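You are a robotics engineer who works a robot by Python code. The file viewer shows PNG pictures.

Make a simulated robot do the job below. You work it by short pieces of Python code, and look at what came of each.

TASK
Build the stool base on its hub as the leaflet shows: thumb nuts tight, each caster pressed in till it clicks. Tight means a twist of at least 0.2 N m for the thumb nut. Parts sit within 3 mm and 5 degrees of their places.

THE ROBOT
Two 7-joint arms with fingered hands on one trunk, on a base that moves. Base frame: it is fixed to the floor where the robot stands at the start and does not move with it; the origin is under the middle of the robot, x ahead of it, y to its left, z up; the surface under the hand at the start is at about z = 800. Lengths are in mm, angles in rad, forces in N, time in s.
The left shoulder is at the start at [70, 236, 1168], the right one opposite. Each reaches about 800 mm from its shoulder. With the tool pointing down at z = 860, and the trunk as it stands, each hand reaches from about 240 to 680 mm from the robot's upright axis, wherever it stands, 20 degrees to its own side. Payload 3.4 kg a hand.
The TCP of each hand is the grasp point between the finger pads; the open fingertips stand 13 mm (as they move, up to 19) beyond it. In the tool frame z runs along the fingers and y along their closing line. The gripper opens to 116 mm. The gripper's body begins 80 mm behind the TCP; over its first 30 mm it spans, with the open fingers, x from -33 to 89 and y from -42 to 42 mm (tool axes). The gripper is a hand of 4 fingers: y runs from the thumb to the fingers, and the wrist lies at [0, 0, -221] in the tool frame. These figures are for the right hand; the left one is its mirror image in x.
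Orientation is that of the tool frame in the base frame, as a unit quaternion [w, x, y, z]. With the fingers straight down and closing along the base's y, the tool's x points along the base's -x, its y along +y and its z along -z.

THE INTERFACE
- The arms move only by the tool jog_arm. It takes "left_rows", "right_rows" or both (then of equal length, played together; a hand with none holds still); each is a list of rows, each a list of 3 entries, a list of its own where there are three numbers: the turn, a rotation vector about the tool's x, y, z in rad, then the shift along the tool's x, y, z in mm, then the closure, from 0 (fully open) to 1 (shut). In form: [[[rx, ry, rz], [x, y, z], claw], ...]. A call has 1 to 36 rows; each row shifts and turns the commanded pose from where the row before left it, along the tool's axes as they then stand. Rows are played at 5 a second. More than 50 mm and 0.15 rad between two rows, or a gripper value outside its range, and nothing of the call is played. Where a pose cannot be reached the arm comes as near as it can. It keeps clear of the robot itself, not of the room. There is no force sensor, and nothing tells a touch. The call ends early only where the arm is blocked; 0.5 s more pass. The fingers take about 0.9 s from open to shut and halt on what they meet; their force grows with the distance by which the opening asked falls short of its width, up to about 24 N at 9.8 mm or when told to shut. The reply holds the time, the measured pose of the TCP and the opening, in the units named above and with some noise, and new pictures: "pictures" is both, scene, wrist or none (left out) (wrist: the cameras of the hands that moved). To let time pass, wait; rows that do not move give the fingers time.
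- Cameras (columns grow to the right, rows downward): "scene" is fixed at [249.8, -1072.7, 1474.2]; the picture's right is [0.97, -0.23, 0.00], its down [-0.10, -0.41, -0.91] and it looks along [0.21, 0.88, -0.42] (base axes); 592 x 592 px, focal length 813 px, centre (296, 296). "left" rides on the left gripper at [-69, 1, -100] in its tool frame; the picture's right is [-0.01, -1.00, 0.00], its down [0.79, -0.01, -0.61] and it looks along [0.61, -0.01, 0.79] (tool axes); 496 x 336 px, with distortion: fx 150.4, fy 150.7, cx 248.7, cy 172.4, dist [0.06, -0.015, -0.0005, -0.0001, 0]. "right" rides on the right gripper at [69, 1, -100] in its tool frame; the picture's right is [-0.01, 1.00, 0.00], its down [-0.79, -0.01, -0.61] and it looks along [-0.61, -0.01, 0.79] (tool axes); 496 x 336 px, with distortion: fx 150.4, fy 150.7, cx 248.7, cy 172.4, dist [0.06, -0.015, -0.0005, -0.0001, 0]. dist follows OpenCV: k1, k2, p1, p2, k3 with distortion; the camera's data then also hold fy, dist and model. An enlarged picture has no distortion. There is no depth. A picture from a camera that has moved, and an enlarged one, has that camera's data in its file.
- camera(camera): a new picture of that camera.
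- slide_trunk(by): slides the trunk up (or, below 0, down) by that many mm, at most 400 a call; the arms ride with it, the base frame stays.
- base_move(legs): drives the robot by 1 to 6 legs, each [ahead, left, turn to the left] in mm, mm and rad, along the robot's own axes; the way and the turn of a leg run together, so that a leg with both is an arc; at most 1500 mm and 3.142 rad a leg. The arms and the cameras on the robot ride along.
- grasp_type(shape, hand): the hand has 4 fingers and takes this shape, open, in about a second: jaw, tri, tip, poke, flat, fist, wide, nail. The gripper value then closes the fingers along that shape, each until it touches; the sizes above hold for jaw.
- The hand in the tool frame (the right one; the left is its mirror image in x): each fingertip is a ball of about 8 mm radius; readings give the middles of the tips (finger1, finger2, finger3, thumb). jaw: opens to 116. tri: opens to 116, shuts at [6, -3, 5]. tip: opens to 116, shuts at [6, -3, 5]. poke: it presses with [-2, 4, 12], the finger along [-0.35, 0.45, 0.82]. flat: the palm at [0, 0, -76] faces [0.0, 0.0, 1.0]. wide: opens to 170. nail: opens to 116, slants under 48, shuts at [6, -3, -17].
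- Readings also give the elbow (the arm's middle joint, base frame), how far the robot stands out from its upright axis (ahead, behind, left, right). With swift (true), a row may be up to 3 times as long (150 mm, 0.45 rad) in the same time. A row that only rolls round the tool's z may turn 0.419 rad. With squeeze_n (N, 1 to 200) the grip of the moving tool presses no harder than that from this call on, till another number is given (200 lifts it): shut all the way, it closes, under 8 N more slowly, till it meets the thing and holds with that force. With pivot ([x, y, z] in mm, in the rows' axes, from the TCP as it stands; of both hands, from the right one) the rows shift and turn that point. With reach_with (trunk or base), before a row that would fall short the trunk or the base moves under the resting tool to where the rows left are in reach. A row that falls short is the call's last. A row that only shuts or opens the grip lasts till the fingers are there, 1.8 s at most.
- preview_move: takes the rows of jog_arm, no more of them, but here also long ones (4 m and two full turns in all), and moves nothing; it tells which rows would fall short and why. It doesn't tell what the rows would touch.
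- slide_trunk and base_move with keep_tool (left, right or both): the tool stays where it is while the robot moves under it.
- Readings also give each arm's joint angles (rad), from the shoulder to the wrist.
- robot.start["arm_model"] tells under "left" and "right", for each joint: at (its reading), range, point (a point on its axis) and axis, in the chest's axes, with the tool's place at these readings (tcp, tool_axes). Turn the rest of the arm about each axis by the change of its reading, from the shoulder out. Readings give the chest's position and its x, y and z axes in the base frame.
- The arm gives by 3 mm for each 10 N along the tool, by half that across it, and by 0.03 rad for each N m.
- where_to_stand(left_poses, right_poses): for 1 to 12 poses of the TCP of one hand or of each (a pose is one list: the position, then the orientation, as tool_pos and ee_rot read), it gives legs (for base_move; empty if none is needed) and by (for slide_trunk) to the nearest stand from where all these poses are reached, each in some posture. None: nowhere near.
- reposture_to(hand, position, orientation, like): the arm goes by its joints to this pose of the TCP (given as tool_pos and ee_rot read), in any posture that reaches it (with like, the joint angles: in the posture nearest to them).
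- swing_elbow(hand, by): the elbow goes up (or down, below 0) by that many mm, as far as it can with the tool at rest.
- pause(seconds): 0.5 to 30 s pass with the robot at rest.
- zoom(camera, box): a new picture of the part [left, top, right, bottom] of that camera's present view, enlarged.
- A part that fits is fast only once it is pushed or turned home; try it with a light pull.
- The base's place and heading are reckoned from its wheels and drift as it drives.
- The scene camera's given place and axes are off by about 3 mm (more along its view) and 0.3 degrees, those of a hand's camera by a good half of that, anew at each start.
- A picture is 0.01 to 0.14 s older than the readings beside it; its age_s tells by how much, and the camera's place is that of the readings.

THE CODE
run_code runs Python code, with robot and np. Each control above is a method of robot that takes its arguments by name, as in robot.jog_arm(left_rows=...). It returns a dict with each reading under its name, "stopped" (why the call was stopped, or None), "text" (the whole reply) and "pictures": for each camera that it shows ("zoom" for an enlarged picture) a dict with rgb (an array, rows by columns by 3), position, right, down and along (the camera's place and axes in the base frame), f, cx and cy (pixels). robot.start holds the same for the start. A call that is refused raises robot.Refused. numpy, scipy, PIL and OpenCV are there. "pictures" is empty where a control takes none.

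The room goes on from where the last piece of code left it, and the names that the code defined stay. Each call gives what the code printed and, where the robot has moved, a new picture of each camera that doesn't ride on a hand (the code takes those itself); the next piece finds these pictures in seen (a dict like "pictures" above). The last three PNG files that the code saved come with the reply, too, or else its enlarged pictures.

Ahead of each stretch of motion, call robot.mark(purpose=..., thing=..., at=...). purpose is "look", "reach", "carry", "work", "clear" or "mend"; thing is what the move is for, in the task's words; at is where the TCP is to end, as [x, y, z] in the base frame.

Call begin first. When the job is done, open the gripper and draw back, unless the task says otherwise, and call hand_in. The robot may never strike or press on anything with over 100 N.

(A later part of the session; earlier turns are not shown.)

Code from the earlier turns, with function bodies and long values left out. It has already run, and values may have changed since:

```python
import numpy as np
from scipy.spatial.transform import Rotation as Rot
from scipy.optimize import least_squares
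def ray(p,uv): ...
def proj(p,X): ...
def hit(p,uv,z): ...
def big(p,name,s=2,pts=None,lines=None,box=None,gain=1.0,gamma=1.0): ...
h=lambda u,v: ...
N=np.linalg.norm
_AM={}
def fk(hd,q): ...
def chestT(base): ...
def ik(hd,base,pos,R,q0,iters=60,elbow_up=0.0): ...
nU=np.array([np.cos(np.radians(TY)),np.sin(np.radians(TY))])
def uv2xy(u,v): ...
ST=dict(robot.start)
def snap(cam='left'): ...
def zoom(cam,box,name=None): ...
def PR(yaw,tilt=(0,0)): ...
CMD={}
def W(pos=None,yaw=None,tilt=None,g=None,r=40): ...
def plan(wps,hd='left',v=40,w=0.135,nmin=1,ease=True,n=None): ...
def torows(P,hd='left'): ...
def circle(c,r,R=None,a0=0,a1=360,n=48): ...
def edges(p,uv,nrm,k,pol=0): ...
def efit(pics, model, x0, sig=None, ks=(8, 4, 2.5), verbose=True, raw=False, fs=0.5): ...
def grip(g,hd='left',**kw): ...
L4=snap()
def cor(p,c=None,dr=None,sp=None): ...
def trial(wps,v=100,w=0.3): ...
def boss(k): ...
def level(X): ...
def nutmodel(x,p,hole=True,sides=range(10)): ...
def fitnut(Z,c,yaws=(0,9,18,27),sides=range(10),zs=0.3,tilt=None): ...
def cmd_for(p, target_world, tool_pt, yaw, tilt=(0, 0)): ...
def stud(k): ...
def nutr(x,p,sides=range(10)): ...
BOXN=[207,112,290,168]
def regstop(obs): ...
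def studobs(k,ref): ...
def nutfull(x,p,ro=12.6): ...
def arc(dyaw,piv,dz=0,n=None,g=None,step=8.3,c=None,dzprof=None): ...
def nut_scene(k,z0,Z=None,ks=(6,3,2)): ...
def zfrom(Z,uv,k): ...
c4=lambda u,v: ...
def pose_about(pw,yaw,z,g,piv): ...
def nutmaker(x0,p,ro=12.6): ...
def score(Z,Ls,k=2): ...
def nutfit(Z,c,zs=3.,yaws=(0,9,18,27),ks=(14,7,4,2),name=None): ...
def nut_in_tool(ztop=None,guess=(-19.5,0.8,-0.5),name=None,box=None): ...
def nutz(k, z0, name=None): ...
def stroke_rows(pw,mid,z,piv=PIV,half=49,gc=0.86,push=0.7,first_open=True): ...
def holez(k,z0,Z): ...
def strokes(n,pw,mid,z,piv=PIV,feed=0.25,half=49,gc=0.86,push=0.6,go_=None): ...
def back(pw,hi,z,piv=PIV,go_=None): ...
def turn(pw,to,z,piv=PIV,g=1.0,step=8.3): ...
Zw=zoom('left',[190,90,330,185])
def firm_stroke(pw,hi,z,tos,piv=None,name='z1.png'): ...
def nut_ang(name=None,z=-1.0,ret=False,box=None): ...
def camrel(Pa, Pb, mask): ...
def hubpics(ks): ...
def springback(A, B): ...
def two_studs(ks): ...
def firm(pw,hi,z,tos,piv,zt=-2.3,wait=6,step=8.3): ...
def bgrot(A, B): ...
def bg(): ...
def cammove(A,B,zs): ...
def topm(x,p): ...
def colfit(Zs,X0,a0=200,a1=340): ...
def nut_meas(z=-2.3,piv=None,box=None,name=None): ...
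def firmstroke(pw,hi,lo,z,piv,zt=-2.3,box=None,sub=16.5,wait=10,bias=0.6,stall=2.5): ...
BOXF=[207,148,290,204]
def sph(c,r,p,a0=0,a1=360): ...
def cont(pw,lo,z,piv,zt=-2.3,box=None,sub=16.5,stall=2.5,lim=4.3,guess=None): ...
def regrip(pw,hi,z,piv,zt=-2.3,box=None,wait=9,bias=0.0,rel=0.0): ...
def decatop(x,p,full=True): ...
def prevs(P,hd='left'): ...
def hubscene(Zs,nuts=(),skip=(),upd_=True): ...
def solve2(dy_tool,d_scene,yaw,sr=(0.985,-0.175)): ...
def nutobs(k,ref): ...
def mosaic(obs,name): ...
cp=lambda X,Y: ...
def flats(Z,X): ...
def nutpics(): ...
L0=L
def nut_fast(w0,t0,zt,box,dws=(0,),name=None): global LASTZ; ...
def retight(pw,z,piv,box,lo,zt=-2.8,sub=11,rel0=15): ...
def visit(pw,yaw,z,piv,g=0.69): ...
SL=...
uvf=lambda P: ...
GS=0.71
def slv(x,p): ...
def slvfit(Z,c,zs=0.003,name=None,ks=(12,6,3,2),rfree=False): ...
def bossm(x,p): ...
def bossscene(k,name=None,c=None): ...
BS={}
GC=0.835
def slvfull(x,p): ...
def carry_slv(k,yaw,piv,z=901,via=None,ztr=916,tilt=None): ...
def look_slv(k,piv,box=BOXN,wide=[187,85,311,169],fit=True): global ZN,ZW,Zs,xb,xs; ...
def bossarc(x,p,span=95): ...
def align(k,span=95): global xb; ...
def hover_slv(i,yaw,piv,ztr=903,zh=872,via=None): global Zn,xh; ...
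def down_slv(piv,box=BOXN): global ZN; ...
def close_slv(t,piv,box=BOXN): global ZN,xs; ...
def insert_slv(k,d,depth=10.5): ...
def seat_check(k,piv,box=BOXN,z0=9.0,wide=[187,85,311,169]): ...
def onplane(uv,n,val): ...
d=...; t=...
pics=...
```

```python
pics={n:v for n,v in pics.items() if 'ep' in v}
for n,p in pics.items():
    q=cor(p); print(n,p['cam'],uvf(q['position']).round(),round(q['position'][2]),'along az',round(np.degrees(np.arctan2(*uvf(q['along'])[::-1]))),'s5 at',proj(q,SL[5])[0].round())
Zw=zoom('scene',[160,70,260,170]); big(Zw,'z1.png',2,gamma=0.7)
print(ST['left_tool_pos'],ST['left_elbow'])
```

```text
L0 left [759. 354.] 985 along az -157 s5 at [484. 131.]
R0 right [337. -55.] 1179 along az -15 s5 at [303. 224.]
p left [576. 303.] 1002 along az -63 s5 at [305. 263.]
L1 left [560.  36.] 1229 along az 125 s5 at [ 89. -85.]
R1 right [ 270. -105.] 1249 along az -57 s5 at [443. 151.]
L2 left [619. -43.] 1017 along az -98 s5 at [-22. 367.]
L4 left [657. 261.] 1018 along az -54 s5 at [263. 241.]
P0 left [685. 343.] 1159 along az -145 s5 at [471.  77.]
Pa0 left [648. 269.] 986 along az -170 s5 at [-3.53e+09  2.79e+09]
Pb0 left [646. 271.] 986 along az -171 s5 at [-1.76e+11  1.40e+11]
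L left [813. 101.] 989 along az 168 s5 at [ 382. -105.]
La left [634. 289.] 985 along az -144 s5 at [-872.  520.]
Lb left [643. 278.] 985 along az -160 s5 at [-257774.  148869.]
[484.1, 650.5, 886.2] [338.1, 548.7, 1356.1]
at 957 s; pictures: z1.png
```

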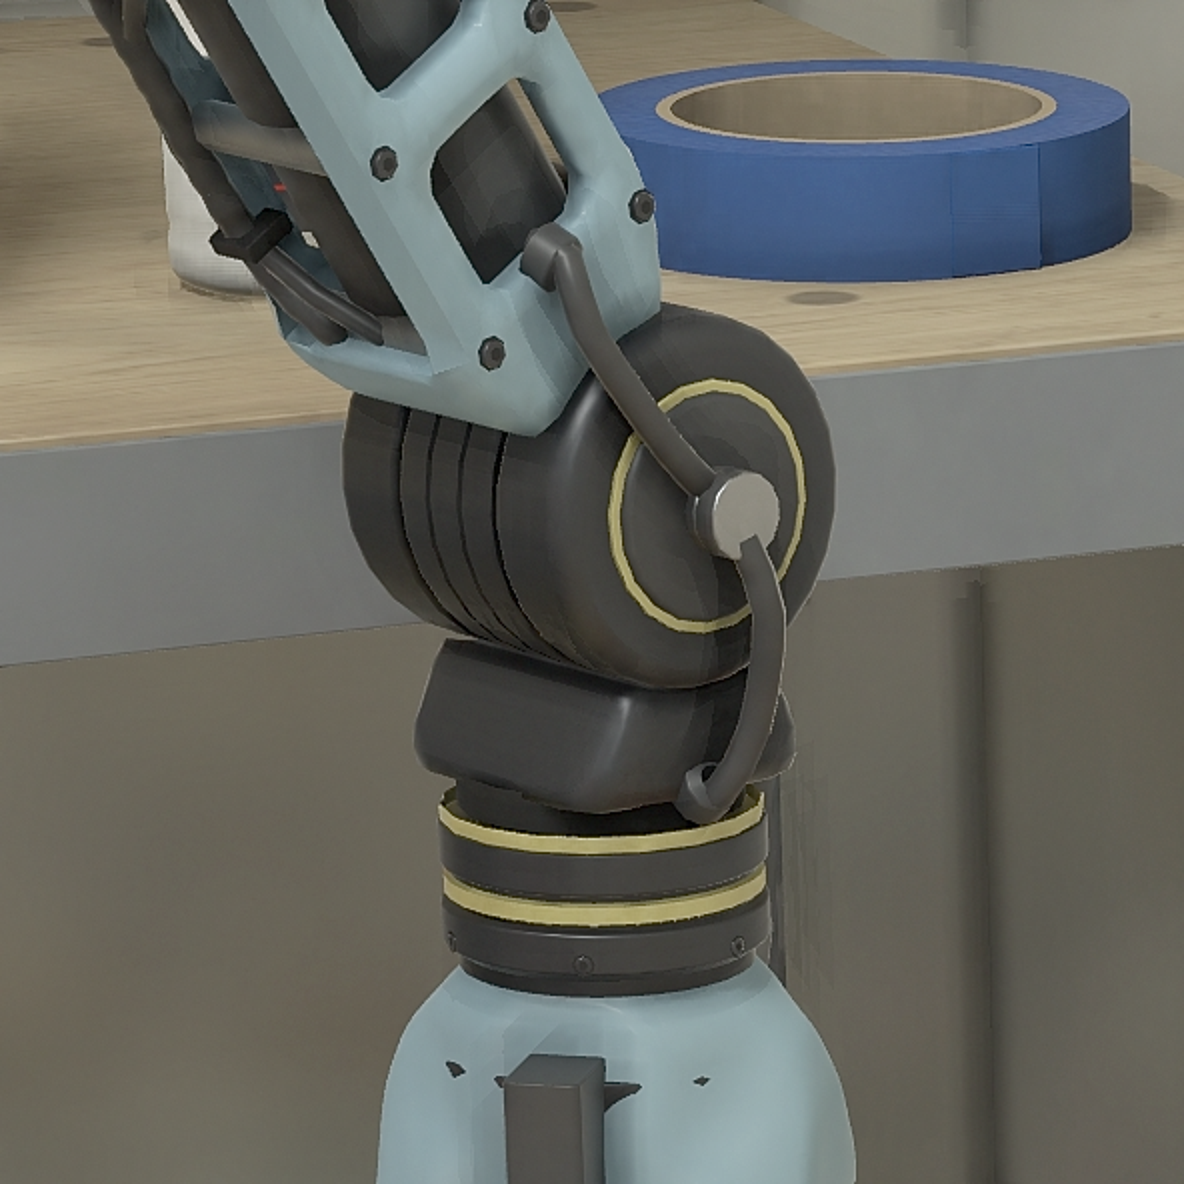

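```python
UV=lambda u,v,z: np.r_[uv2xy(u,v)[:2],z]
def uline(u,z,v0=-200,v1=560,n=40): return np.array([UV(u,v,z) for v in np.linspace(v0,v1,n)])
big(cor(L0),'z1.png',5,box=(370,20,496,230),gamma=0.8,lines=[uline(890,814.8,-100,400),uline(915,803,-100,400),circle(SL[5],12.5)])
big(cor(L4),'z2.png',5,box=(170,170,370,300),gamma=0.8,lines=[uline(890,814.8,-100,400),uline(915,803,-100,400),circle(SL[5],12.5)])
zs_={n:v for n,v in globals().items() if isinstance(v,dict) and 'rgb' in v and v.get('cam') in ('left','right') and v.get('dist') is None and 'ep' in v}
for n,p in zs_.items():
    q=cor(p); uv=proj(q,SL[5])[0]
    if 0<uv[0]<496 and 0<uv[1]<336 and (SL[5]-q['position'])@q['along']>0: print(n,uvf(q['position']).round(),q['position'][2].round(),uv.round(),p['f'])
```

```text
ZR3 [337. -55.] 1179.0 [241. 271.] 558.2
at 957 s; pictures: z1.png, z2.png
```

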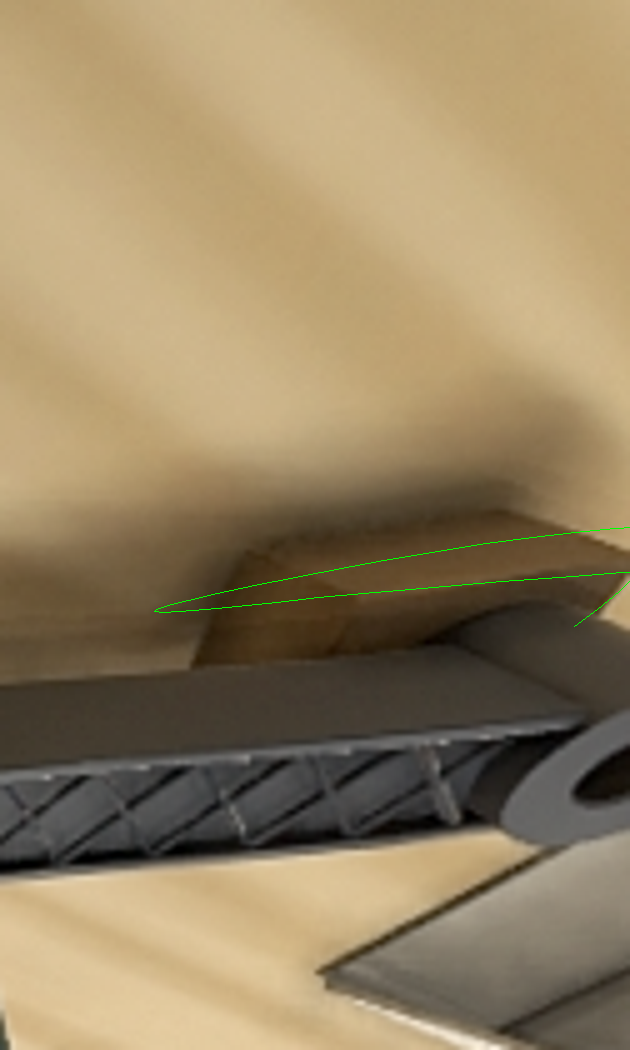

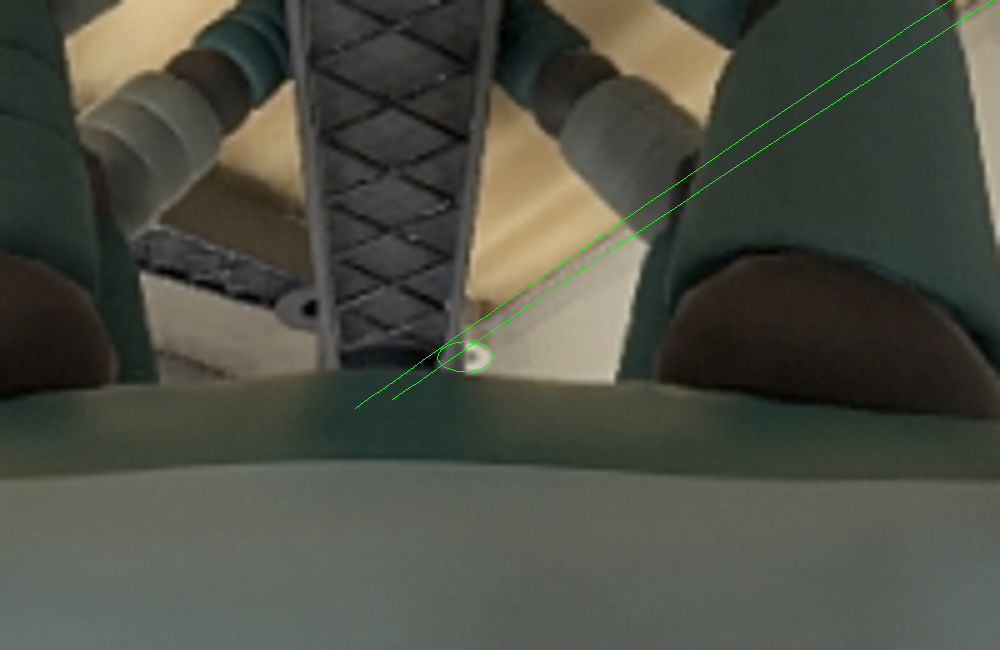

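```python
import inspect
S=snap('scene'); big(S,'z1.png',2)
print(ST['text'])
print(SL,BS)
```

```text
t: 957.1
left_tool_pos: [484.1, 650.5, 886.2]
left_ee_rot: [-0.001, -0.545, 0.838, 0.002]
left_grip_width: 28.4
left_shape: tip
left_fingertips: [[-18.7, 21.7, 5.2], [19.4, 21.8, 4.8], [18.7, -21.8, 5.7], [-19.0, -22.6, 3.8]]
left_joint angles: [0.962, 1.997, -2.244, 1.372, -0.66, 0.546, -0.935]
left_elbow: [338.1, 548.7, 1356.1]
right_tool_pos: [89.7, -249.2, 1214.1]
right_ee_rot: [0.001, 0.572, 0.82, -0.001]
right_grip_width: 115.8
right_shape: jaw
right_fingertips: [[18.8, 65.8, 4.7], [-19.4, 66.7, 5.3], [-18.7, -65.9, 4.5], [18.8, -66.4, 6.1]]
right_joint angles: [1.817, 1.307, -1.391, 2.279, 1.899, -1.838, -0.075]
right_elbow: [-198.1, -300.4, 1345.0]
left joints allow a turn about the tool's z of: [2.269, -4.712]
trunk travel left (down, up): [-824.0, 116.0]
robot x, y, heading: [17.7, 171.2, -0.746]
stands out: [398.0, 263.0, 763.0, 557.0]
chest position: [16.4, 172.1, 1316.2]
chest axes: [[0.7357, -0.6774, -0.0007], [0.6774, 0.7357, -0.0009], [0.0011, 0.0002, 1.0]]
{1: array([424.9,   1.4, 840.4]), 2: array([529. ,  88.2, 840.4]), 3: array([537.7,  39.1, 840.4]), 4: array([ 488.4, -322.8,  840.4]), 5: array([848.6, 211. , 840.4])} {1: array([489.79, 666.55, 870.6 ]), 2: array([308.89, 456.05, 870.6 ]), 3: array([452.37, 220.52, 870.6 ]), 4: array([720.38, 283.51, 870.6 ]), 0: array([745.04, 558.25, 870.6 ])}
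at 957 s; pictures: z1.png
```

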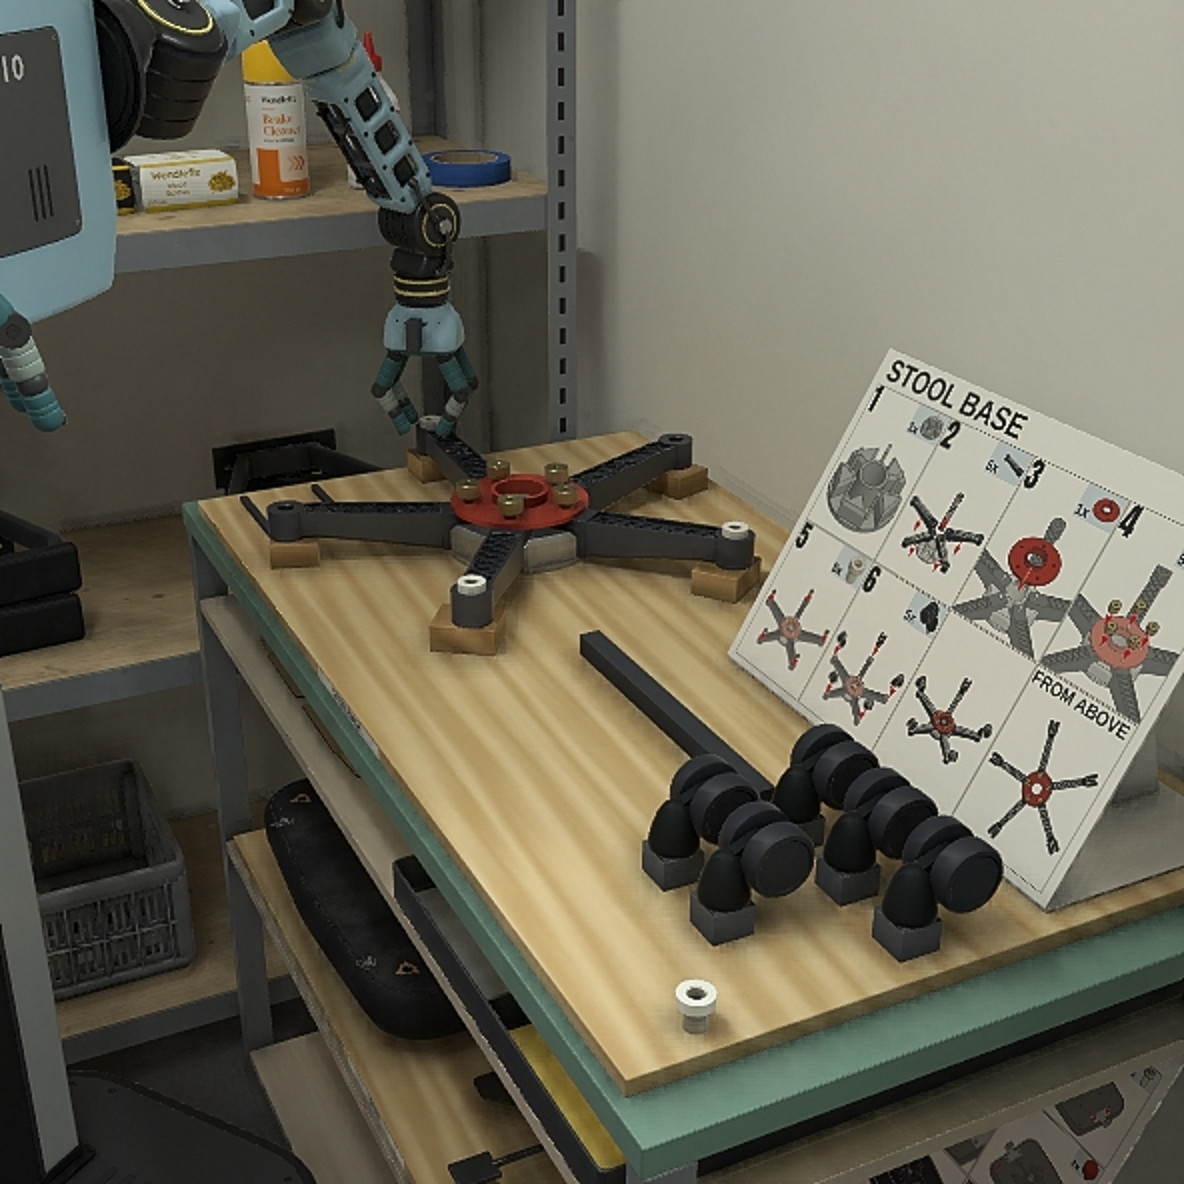

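```python
ZC3=zoom('scene',[312,368,418,474]); big(ZC3,'z1.png',2,gamma=0.55)
ZC4=zoom('scene',[386,356,514,484]); big(ZC4,'z2.png',2,gamma=0.55)
ZL6=zoom('scene',[400,280,510,390]); big(ZL6,'z3.png',2,gamma=0.8)
```

```text
at 957 s; pictures: z1.png, z2.png, z3.png
```

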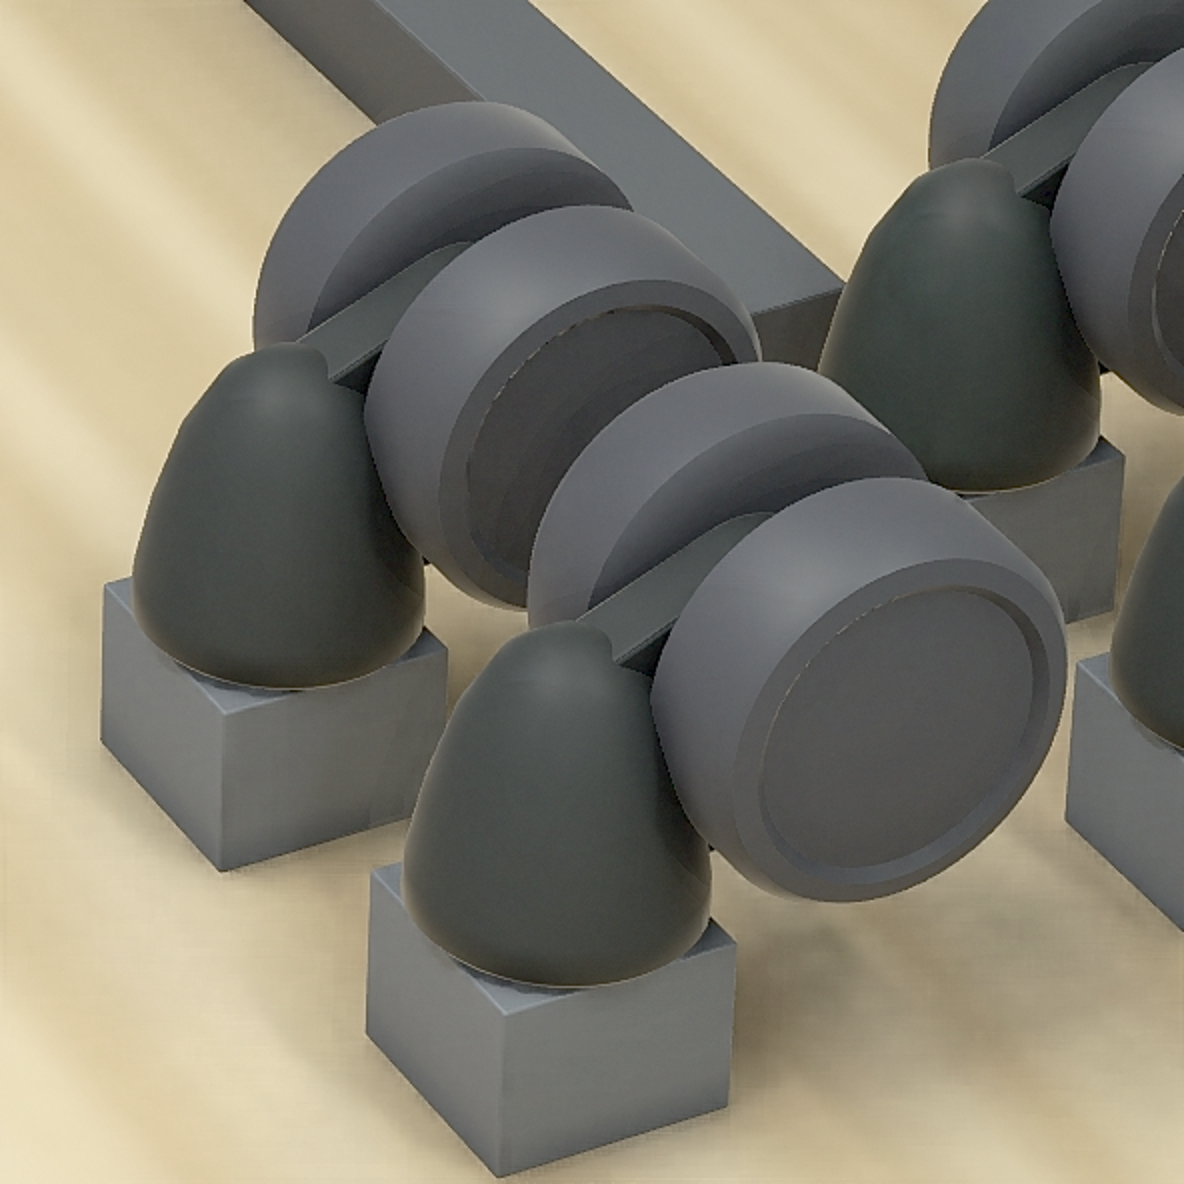

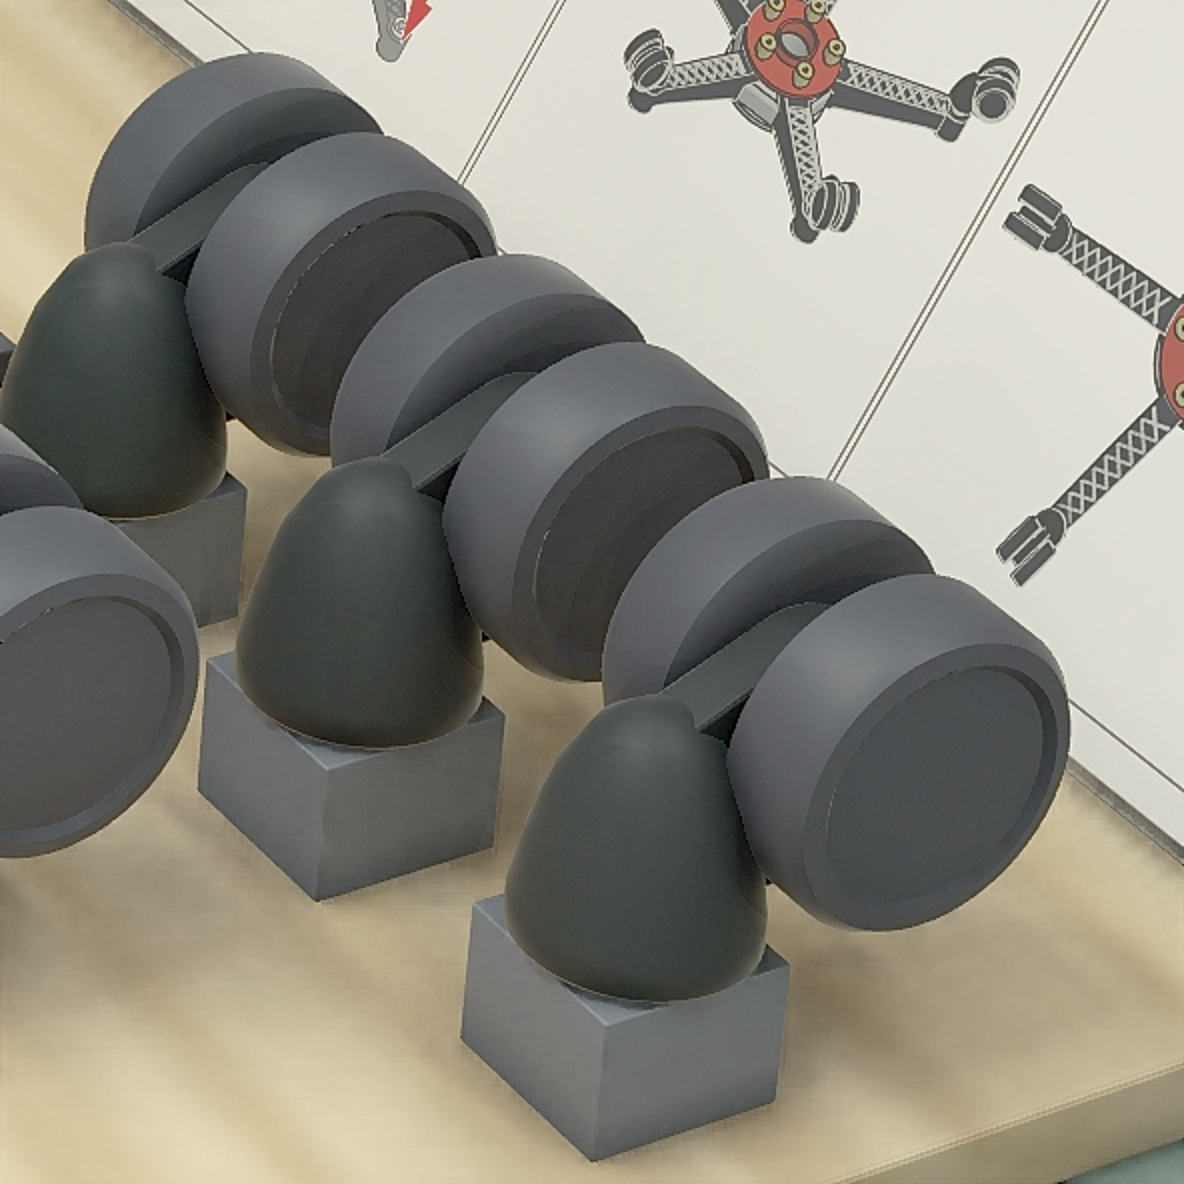

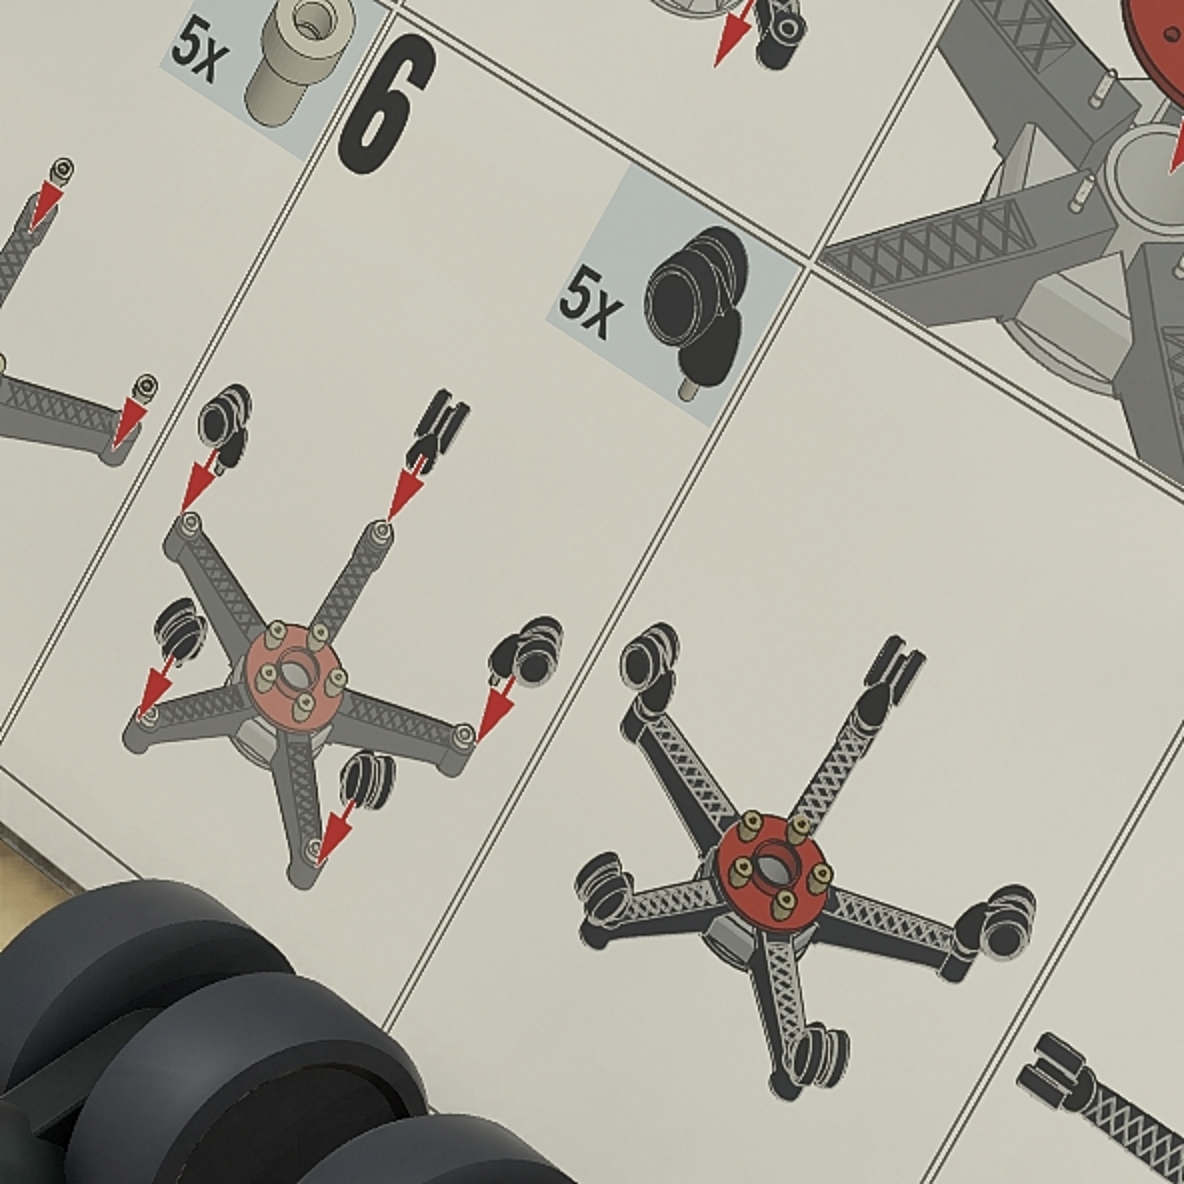

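```python
c3=cor(ZC3); c4=cor(ZC4)
def holder(c,bot,top):
    B=np.array([hit(c,h(*b),814.8) for b in bot])
    zs=[]
    for Bi,t in zip(B,top):
        zz=np.linspace(830,846,161); uv=proj(c,np.c_[np.tile(Bi[:2],(161,1)),zz]); zs.append(zz[np.argmin(N(uv-h(*t),axis=1))])
    e1=B[2]-B[1]; e2=B[0]-B[1]
    print('centre',(B[0]+B[2])/2,'sides',N(e1),N(e2),'az',np.degrees(np.arctan2(e1[1],e1[0])),np.degrees(np.arctan2(e2[1],e2[0]))-90,'top',zs)
    return (B[0]+B[2])/2
hB=holder(c3,[(367,1032),(498,1176),(728,1104)],[(371,872),(503,1014),(735,942)])
hE=holder(c4,[(461,1036),(594,1161),(775,1101)],[(473,904),(607,1025),(790,963)])
hD=holder(c4,[(198,790),(318,900),(494,845)],[(207,659),(328,768),(505,713)])
print(hit(c3,h(101,739),814.8),hit(c3,h(221,871),814.8), hit(c3,h(447,645),838.3),hit(c3,h(105,584),838.3))
print(hit(c3,h(1124,455),838.3), hit(c3,h(1117,609),814.8))
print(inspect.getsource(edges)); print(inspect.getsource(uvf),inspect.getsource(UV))
```

```text
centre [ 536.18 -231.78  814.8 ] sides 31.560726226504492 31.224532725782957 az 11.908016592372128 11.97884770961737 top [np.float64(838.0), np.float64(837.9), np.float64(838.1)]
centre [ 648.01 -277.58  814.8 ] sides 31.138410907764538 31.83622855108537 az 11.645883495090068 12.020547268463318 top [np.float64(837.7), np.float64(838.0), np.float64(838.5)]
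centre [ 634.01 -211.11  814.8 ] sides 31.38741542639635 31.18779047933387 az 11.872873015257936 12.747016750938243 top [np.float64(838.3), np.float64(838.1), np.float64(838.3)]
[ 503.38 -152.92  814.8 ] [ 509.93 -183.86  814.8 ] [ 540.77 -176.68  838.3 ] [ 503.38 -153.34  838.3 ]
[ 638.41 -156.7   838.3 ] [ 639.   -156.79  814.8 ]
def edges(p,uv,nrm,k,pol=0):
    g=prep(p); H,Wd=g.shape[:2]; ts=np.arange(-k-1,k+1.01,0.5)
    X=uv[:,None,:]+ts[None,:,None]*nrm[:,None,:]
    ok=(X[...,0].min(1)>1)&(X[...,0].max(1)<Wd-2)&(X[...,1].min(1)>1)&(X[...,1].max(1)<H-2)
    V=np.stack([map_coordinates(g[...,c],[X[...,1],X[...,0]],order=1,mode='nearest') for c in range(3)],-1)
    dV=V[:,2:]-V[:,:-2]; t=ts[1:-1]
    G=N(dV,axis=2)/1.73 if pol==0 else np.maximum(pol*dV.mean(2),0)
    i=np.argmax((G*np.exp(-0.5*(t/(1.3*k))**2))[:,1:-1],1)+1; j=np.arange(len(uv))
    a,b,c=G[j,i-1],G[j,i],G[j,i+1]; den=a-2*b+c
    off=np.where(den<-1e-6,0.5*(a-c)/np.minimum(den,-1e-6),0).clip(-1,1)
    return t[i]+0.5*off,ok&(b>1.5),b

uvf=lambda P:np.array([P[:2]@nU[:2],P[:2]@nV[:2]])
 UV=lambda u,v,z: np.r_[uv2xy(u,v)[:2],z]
at 957 s; pictures: none, as the robot has not moved
```

```python
CA={'A':np.array([522.15,-165.25]),'B':np.array([536.18,-231.78]),'C':np.array([620.0,-144.6]),'D':np.array([634.01,-211.11]),'E':np.array([648.01,-277.6])}
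def cframe(xy,az,z0=838.2): 
    R=Rot.from_euler('z',az,degrees=True); return lambda P:R.apply(np.asarray(P,float))+np.r_[xy,z0]
def wcirc(d,za,y,r,a0=0,a1=360,n=60):
    a=np.radians(np.linspace(a0,a1,n)); return np.c_[d+r*np.cos(a),y+0*a,za+r*np.sin(a)]
# hand-picked points on caster B (picture ZC3)
pts={'outer':[(735,770),(760,672),(820,606),(900,567),(965,558),(1030,590),(1062,650),(1055,740),(1000,825),(930,878)],
     'recess':[(760,770),(785,680),(850,612),(950,586),(1020,612),(1048,680),(1030,755),(960,840),(860,883),(790,858)],
     'innerfar':[(590,607),(620,535),(680,467),(750,425),(810,413),(870,424)]}
T=cframe(CA['B'],11.9)
for y in (-26,-25,-24,-23,-22):
  out=[]
  for k in ('outer','recess'):
    o=np.asarray(c3['position']); n=Rot.from_euler('z',11.9,degrees=True).apply([0,1,0]); p0=T([0,y,0])
    d=ray(c3,np.array([h(*p) for p in pts[k]])); X=o+d*(((p0-o)@n)/(d@n))[:,None]
    L=Rot.from_euler('z',-11.9,degrees=True).apply(X-T([0,0,0]))
    s=least_squares(lambda q:N(L[:,[0,2]]-q[:2],axis=1)-q[2],[30,40,20]); out.append((k,s.x.round(2),np.abs(s.fun).max().round(2)))
  print(y,out)
for y in (4,5,6,7,8):
    k='innerfar'; p0=T([0,y,0]); d=ray(c3,np.array([h(*p) for p in pts[k]])); X=o+d*(((p0-o)@n)/(d@n))[:,None]
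    L=Rot.from_euler('z',-11.9,degrees=True).apply(X-T([0,0,0]))
    s=least_squares(lambda q:N(L[:,[0,2]]-q[:2],axis=1)-q[2],[30,40,20]); print(y,s.x.round(2),np.abs(s.fun).max().round(2))
```

```text
-26 [('outer', array([29.43, 31.79, 23.14]), np.float64(1.05)), ('recess', array([30.12, 31.55, 19.95]), np.float64(0.73))]
-25 [('outer', array([30.12, 30.97, 23.17]), np.float64(1.06)), ('recess', array([30.81, 30.72, 19.98]), np.float64(0.73))]
-24 [('outer', array([30.8 , 30.14, 23.21]), np.float64(1.06)), ('recess', array([31.5, 29.9, 20. ]), np.float64(0.73))]
-23 [('outer', array([31.49, 29.32, 23.24]), np.float64(1.06)), ('recess', array([32.18, 29.08, 20.03]), np.float64(0.73))]
-22 [('outer', array([32.18, 28.5 , 23.27]), np.float64(1.06)), ('recess', array([32.87, 28.26, 20.06]), np.float64(0.73))]
4 [29.13 33.38 23.97] 0.06
5 [29.79 32.59 24.  ] 0.06
6 [30.45 31.8  24.03] 0.06
7 [31.11 31.02 24.06] 0.06
8 [31.77 30.23 24.09] 0.06
at 957 s; pictures: none, as the robot has not moved
```

```python
def cm(x,xy,az=11.9,which='all'):
    d,za,wo,ro,rr,wi,ri=x[:7]; T=cframe(xy,az)
    Ls=[T(wcirc(d,za,wi,ri,70,165,24))]
    if which=='all': Ls+=[T(wcirc(d,za,-wo,ro,75,215,36)),T(wcirc(d,za,-wo,rr,-70,130,40))]
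    else: Ls+=[T(wcirc(d,za,-wo,ro,75,215,36))]
    return Ls
def cmod(x,p):
    if p is ZC3: return cm(x,CA['B'])+cm(x,CA['A'],which='o')
    return cm(x,CA['E'])+cm(x,CA['D'],which='o')+cm(x,CA['C'],which='o')
xc=efit([ZC3,ZC4],cmod,[31.2,30.6,24.5,23,20,7.2,24],sig=[3]*7,ks=(8,5,3,2))
def cfull(x,xy,az=11.9,z0=838.2):
    d,za,wo,ro,rr,wi,ri=x[:7]; T=cframe(xy,az,z0)
    return [T(wcirc(d,za,s*wi,ri)) for s in (1,-1)]+[T(wcirc(d,za,s*wo,ro)) for s in (1,-1)]+[T(wcirc(d,za,-wo,rr))]+[T(circle((0,0,z),r)) for z,r in ((1,15),(7,18),(20,16),(35,11),(44,5))]
big(c3,'z1.png',2,gamma=0.55,lines=cfull(xc,CA['B'])+cmod(xc,ZC3))
big(c4,'z2.png',2,gamma=0.55,lines=cmod(xc,ZC4))
```

```text
fit [31.96 29.29 23.87 23.71 19.95  7.79 25.02] n 374 med 0.23 inl 0.87
at 957 s; pictures: z1.png, z2.png
```

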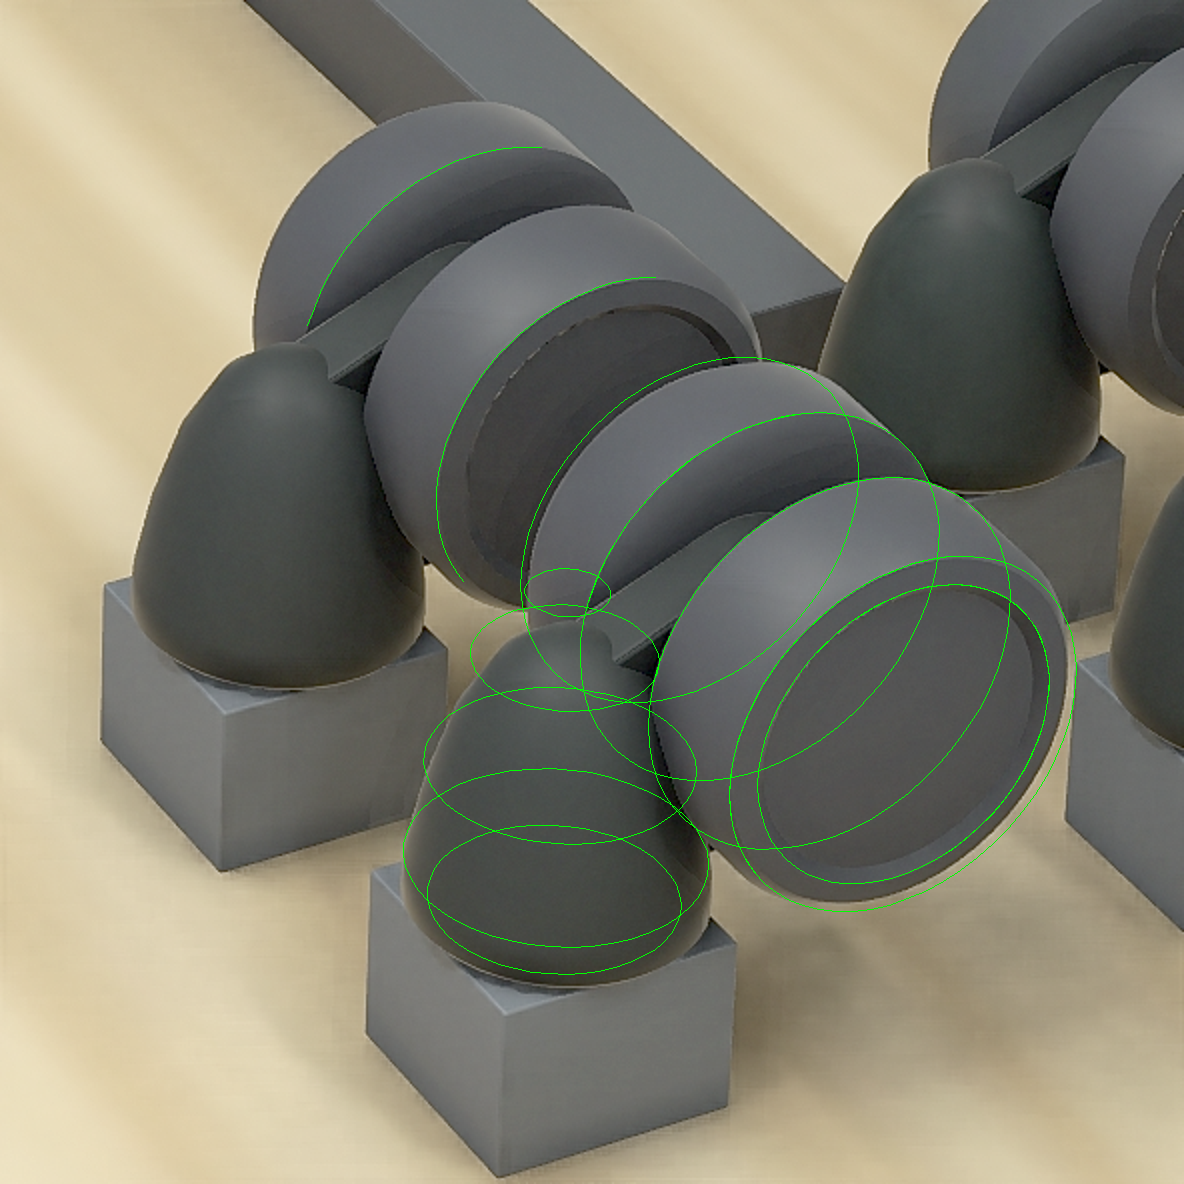

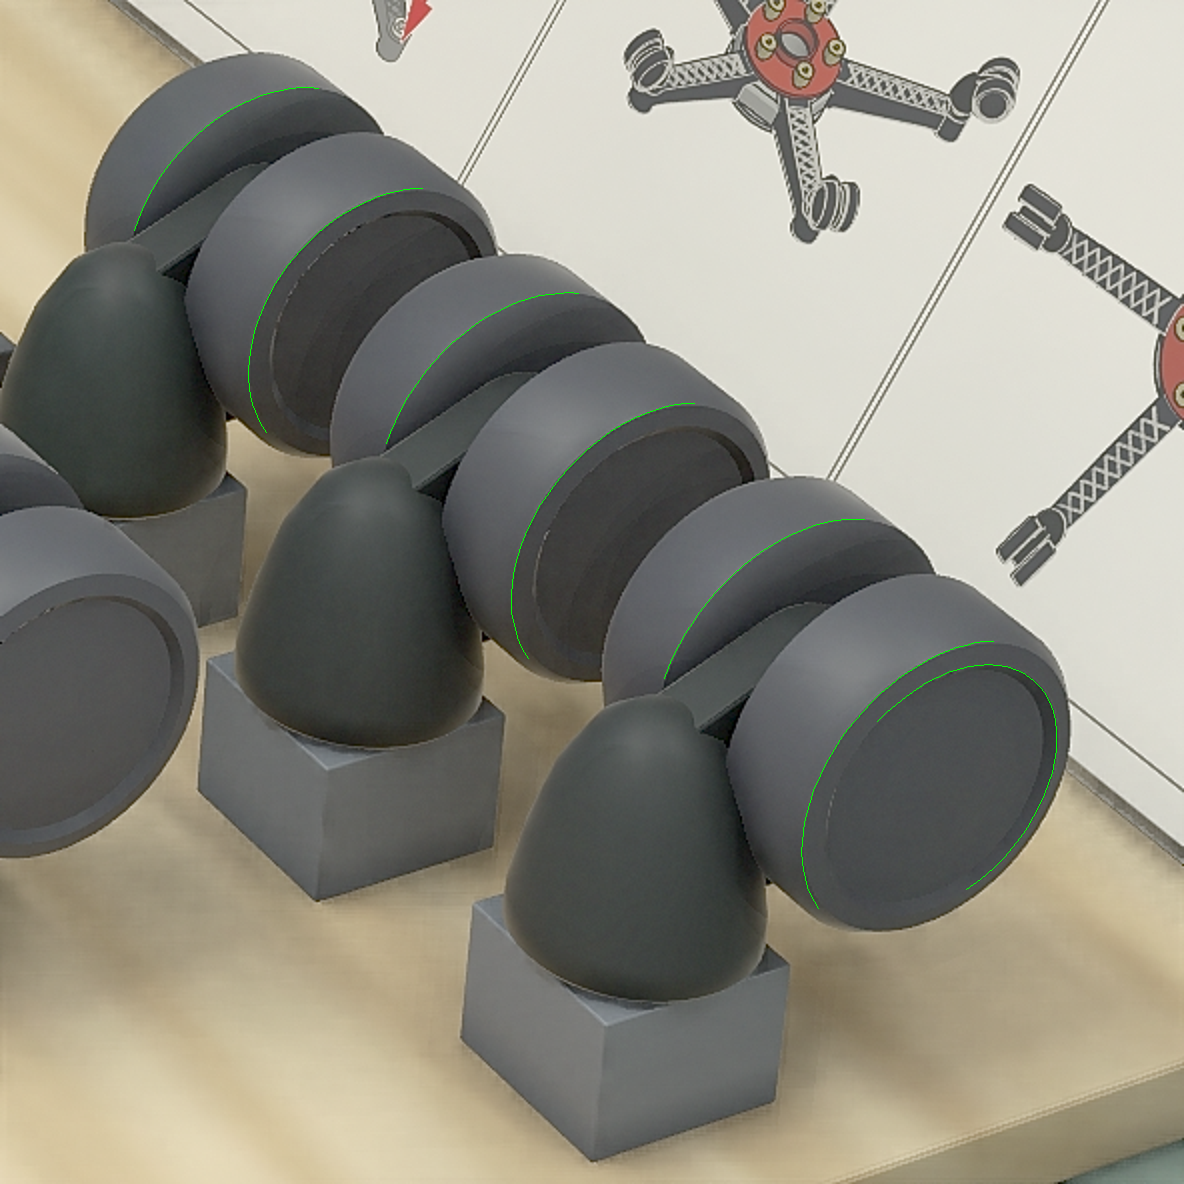

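```python
AZU=np.degrees(np.arctan2(nU[1],nU[0])); print(AZU)
def lean(al,phi): return al*np.array([np.sin(np.radians(phi)),-np.cos(np.radians(phi))])
def pose_pt(pw,piv,yaw,tilt,g): return np.r_[np.asarray(pw,float)-PR(yaw,tilt).apply(piv),yaw,tilt,g]
GF=np.array([18.4,0.6,4.6])
print(_AM['left'][5], BOXF, BOXN, GS, GC)
q0=ST['left_joint angles']
for al,dr in ((12,-35),(13,-35),(12,-30)):
    phi=AZU+dr; p=pose_pt(SL[5]+[2,1.5,-5.5],GF,180+phi,lean(al,phi),GS); R=PR(p[3],p[4:6])
    print(al,dr,p,'wrist',uvf(p[:3]+R.apply([0,0,-221])),(p[:3]+R.apply([0,0,-221]))[2],'idle nail z',(p[:3]+R.apply([-19.2,0,14.6]))[2])
```

```text
13.099999999999998
[[-1.15  2.97]
 [-0.4   2.57]
 [-2.57  2.57]
 [ 0.03  2.51]
 [-2.86  2.86]
 [-2.01  2.01]
 [-3.    3.  ]] [207, 148, 290, 204] [207, 112, 290, 168] 0.71 0.835
12 -35 [833.24 220.13 835.57 158.1   -4.48 -11.13   0.71] wrist [823.81  51.9 ] 1051.7445236144997 idle nail z 817.3010444179142
13 -35 [833.23 220.13 835.24 158.1   -4.85 -12.06   0.71] wrist [820.71  54.06] 1050.578787215622 idle nail z 816.6981397088183
12 -30 [832.64 218.58 835.57 163.1   -3.49 -11.48   0.71] wrist [820.72  47.15] 1051.7445236144997 idle nail z 817.3010444179142
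at 957 s; pictures: none, as the robot has not moved
```

```python
base=lambda z,b=(17.7,171.2,np.degrees(-0.746)):(b[0]-3.5,b[1]+1,b[2],z)
x,Rx,P,A=fk('left',ST['left_joint angles']); Rb,tb=chestT(base(1316.2)); print(Rb@x+tb,ST['left_tool_pos'],'shoulder',Rb@P[1]+tb,uvf(Rb@P[1]+tb))
phi5=AZU-35; P5=pose_pt(SL[5]+[2,1.5,-5.5],GF,180+phi5,lean(12,phi5),GS)
phi0=AZU+5; P0=pose_pt(BS[0]+[2,1.5,8+20-5.5],GF,180+phi0,lean(12,phi0),GC)
PRE=np.r_[UV(790,150,935),180+phi5,lean(12,phi5),GS]
def chain(poses,z,q=None,b=None,steps=6):
    q=np.array(ST['left_joint angles'] if q is None else q); a=CMD['left']; out=[]
    for p in poses:
        for t in np.linspace(0,1,steps+1)[1:]:
            s=a+(p-a)*t; q,err,m,el=ik('left',base(z) if b is None else b,s[:3],PR(s[3],s[4:6]),q,iters=25)
        a=p; print('  q',q.round(2),'err %.1f'%err,'marg %.2f'%m.min(),'elbow uv',uvf(el).round(),round(el[2]))
    return q
for z in (1100,1140,1180):
    print(z); chain([PRE,P5,P0],z)
print(trial([W(CMD['left'][:3]+[0,0,45],r=30),W(PRE[:3],yaw=PRE[3],tilt=PRE[4:6],g=GS)]))
```

```text
[484.63 650.67 886.81] [484.1, 650.5, 886.2] shoulder [ 226.26  298.53 1316.8 ] [288.03 239.48]
1100
  q [ 0.07  1.88 -0.25  1.44 -1.27  1.24  1.74] err 0.0 marg 0.68 elbow uv [517. 369.] 1180
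  q [-1.15  2.4   0.19  0.63 -0.38  1.01  1.39] err 101.5 marg 0.00 elbow uv [549. 177.] 1159
  q [ 0.17  2.03 -0.94  1.13 -0.84  0.99  1.79] err 0.0 marg 0.54 elbow uv [499. 383.] 1202
1140
  q [-0.09  1.97 -0.32  1.46 -1.13  1.04  1.71] err 0.0 marg 0.59 elbow uv [519. 353.] 1237
  q [-1.15  2.41  0.16  0.61 -0.28  0.94  1.36] err 184.1 marg 0.00 elbow uv [549. 174.] 1200
  q [ 0.05  1.99 -0.94  1.12 -0.76  0.89  1.77] err 0.0 marg 0.58 elbow uv [510. 375.] 1231
1180
  q [-0.27  2.02 -0.32  1.46 -1.02  0.87  1.67] err 0.0 marg 0.54 elbow uv [526. 334.] 1281
  q [-1.15  2.42  0.19  0.58 -0.22  0.88  1.32] err 286.7 marg 0.00 elbow uv [548. 173.] 1240
  q [-0.07  1.92 -0.9   1.09 -0.72  0.81  1.75] err 0.0 marg 0.65 elbow uv [520. 369.] 1252
(6, 'every row is in reach')
at 957 s; pictures: scene
```

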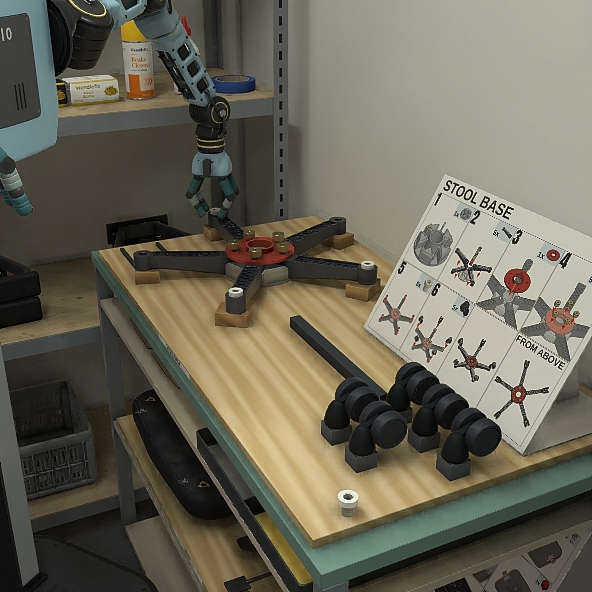

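```python
x,Rx,P,A=fk('left',np.zeros(7)); print(P.round(1),A.round(3),x,sep='\n')
rng=np.random.default_rng(0); rg=_AM['left'][5]
def sols(p,b,n=40):
    out=[]
    for i in range(n):
        q=rng.uniform(rg[:,0],rg[:,1])*0.8+rg.mean(1)*0.2
        q,err,m,el=ik('left',b,p[:3],PR(p[3],p[4:6]),q,iters=50)
        if err<1: out.append(np.r_[q,m.min(),uvf(el),el[2]])
    out=np.array(out)
    return out[np.argsort(out[:,0])] if len(out) else out
np.set_printoptions(linewidth=200)
for z in (1100,):
    print(z); print(sols(P5,base(z)))
```

```text
[[  67.5  167.6    0.5]
 [  67.5  234.5    0.6]
 [  67.7  234.5  -81.4]
 [  96.8  234.8 -272.9]
 [  68.3  234.9 -370.1]
 [  68.8  235.1 -576.5]
 [  69.   235.3 -631.5]]
[[ 0. -1. -0.]
 [ 1.  0.  0.]
 [-0. -0.  1.]
 [ 0. -1. -0.]
 [-0. -0.  1.]
 [ 0. -1. -0.]
 [-0. -0.  1.]]
[  69.34  235.42 -797.92]
1100
[[   1.16    0.85   -0.66    0.58    0.94   -1.44   -1.63    0.54  553.37  192.92 1045.26]
 [   1.17    0.85   -0.7     0.58    0.97   -1.43   -1.62    0.54  553.76  193.72 1046.48]
 [   1.21    0.88   -0.83    0.58    1.08   -1.41   -1.61    0.54  555.26  196.66 1051.73]
 [   1.25    0.9    -0.95    0.57   -1.97    1.38    1.55    0.54  556.37  198.31 1056.61]
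 [   1.27    0.91   -1.03    0.57   -1.92    1.37    1.55    0.54  557.01  199.35 1059.65]
 [   1.27    0.91   -1.04    0.57   -1.91    1.37    1.55    0.54  557.04  199.4  1059.84]
 [   1.28    0.91   -1.07    0.57   -1.89    1.36    1.56    0.54  557.31  199.8  1061.21]
 [   1.36    0.93   -1.3     0.58    1.42   -1.32   -1.57    0.54  558.77  201.89 1070.19]
 [   1.43    0.33    1.47    0.57    1.88    1.36    1.02    0.54  523.24  100.77 1067.99]
 [   1.44    0.33    1.51    0.58   -1.31   -1.35   -2.13    0.54  523.11   99.99 1070.43]
 [   1.46    0.94   -1.58    0.58   -1.53    1.26    1.57    0.54  559.74  201.56 1081.32]
 [   1.49    0.94   -1.65    0.58   -1.47    1.25    1.57    0.54  559.89  201.19 1084.44]
 [   1.5     0.94   -1.66    0.58   -1.46    1.24    1.57    0.54  559.91  201.13 1084.85]
 [   1.51    0.33    1.7     0.58   -1.52   -1.29   -2.14    0.54  523.99   99.4  1082.49]
 [   1.52    0.34    1.73    0.58   -1.55   -1.28   -2.14    0.54  524.2    99.53 1084.31]
 [   1.52    0.34    1.73    0.57    1.58    1.28    1.      0.54  524.43   99.88 1084.51]
 [   1.52    0.34    1.74    0.57    1.58    1.28    1.      0.54  524.44   99.89 1084.61]]
at 957 s; pictures: none, as the robot has not moved
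```

```python
up=np.array([0,0,190.])
wps=[W(CMD['left'][:3]+[0,0,45],r=30),W(PRE[:3],yaw=PRE[3],tilt=PRE[4:6],g=GS,r=0),W(PRE[:3]+up,r=0),W(P5[:3]+up+[0,0,35],r=0),W(P5[:3]+up)]
P=plan(wps,v=45,w=0.14,ease=False); print(len(P)); r=robot.preview_move(left_rows=torows(P)); print(r['text']); print(r.keys())
```

```text
21
every row is in reach
left fingertips at the last pose, as now bent (base frame): [[805.0, 204.0, 1016.0], [840.0, 191.0, 1024.0], [856.0, 232.0, 1024.0], [822.0, 247.0, 1016.0]]
dict_keys(['stopped', 'text', 'every row is in reach', 'left fingertips at the last pose, as now bent (base frame)', 'pictures'])
at 957 s; pictures: scene
```

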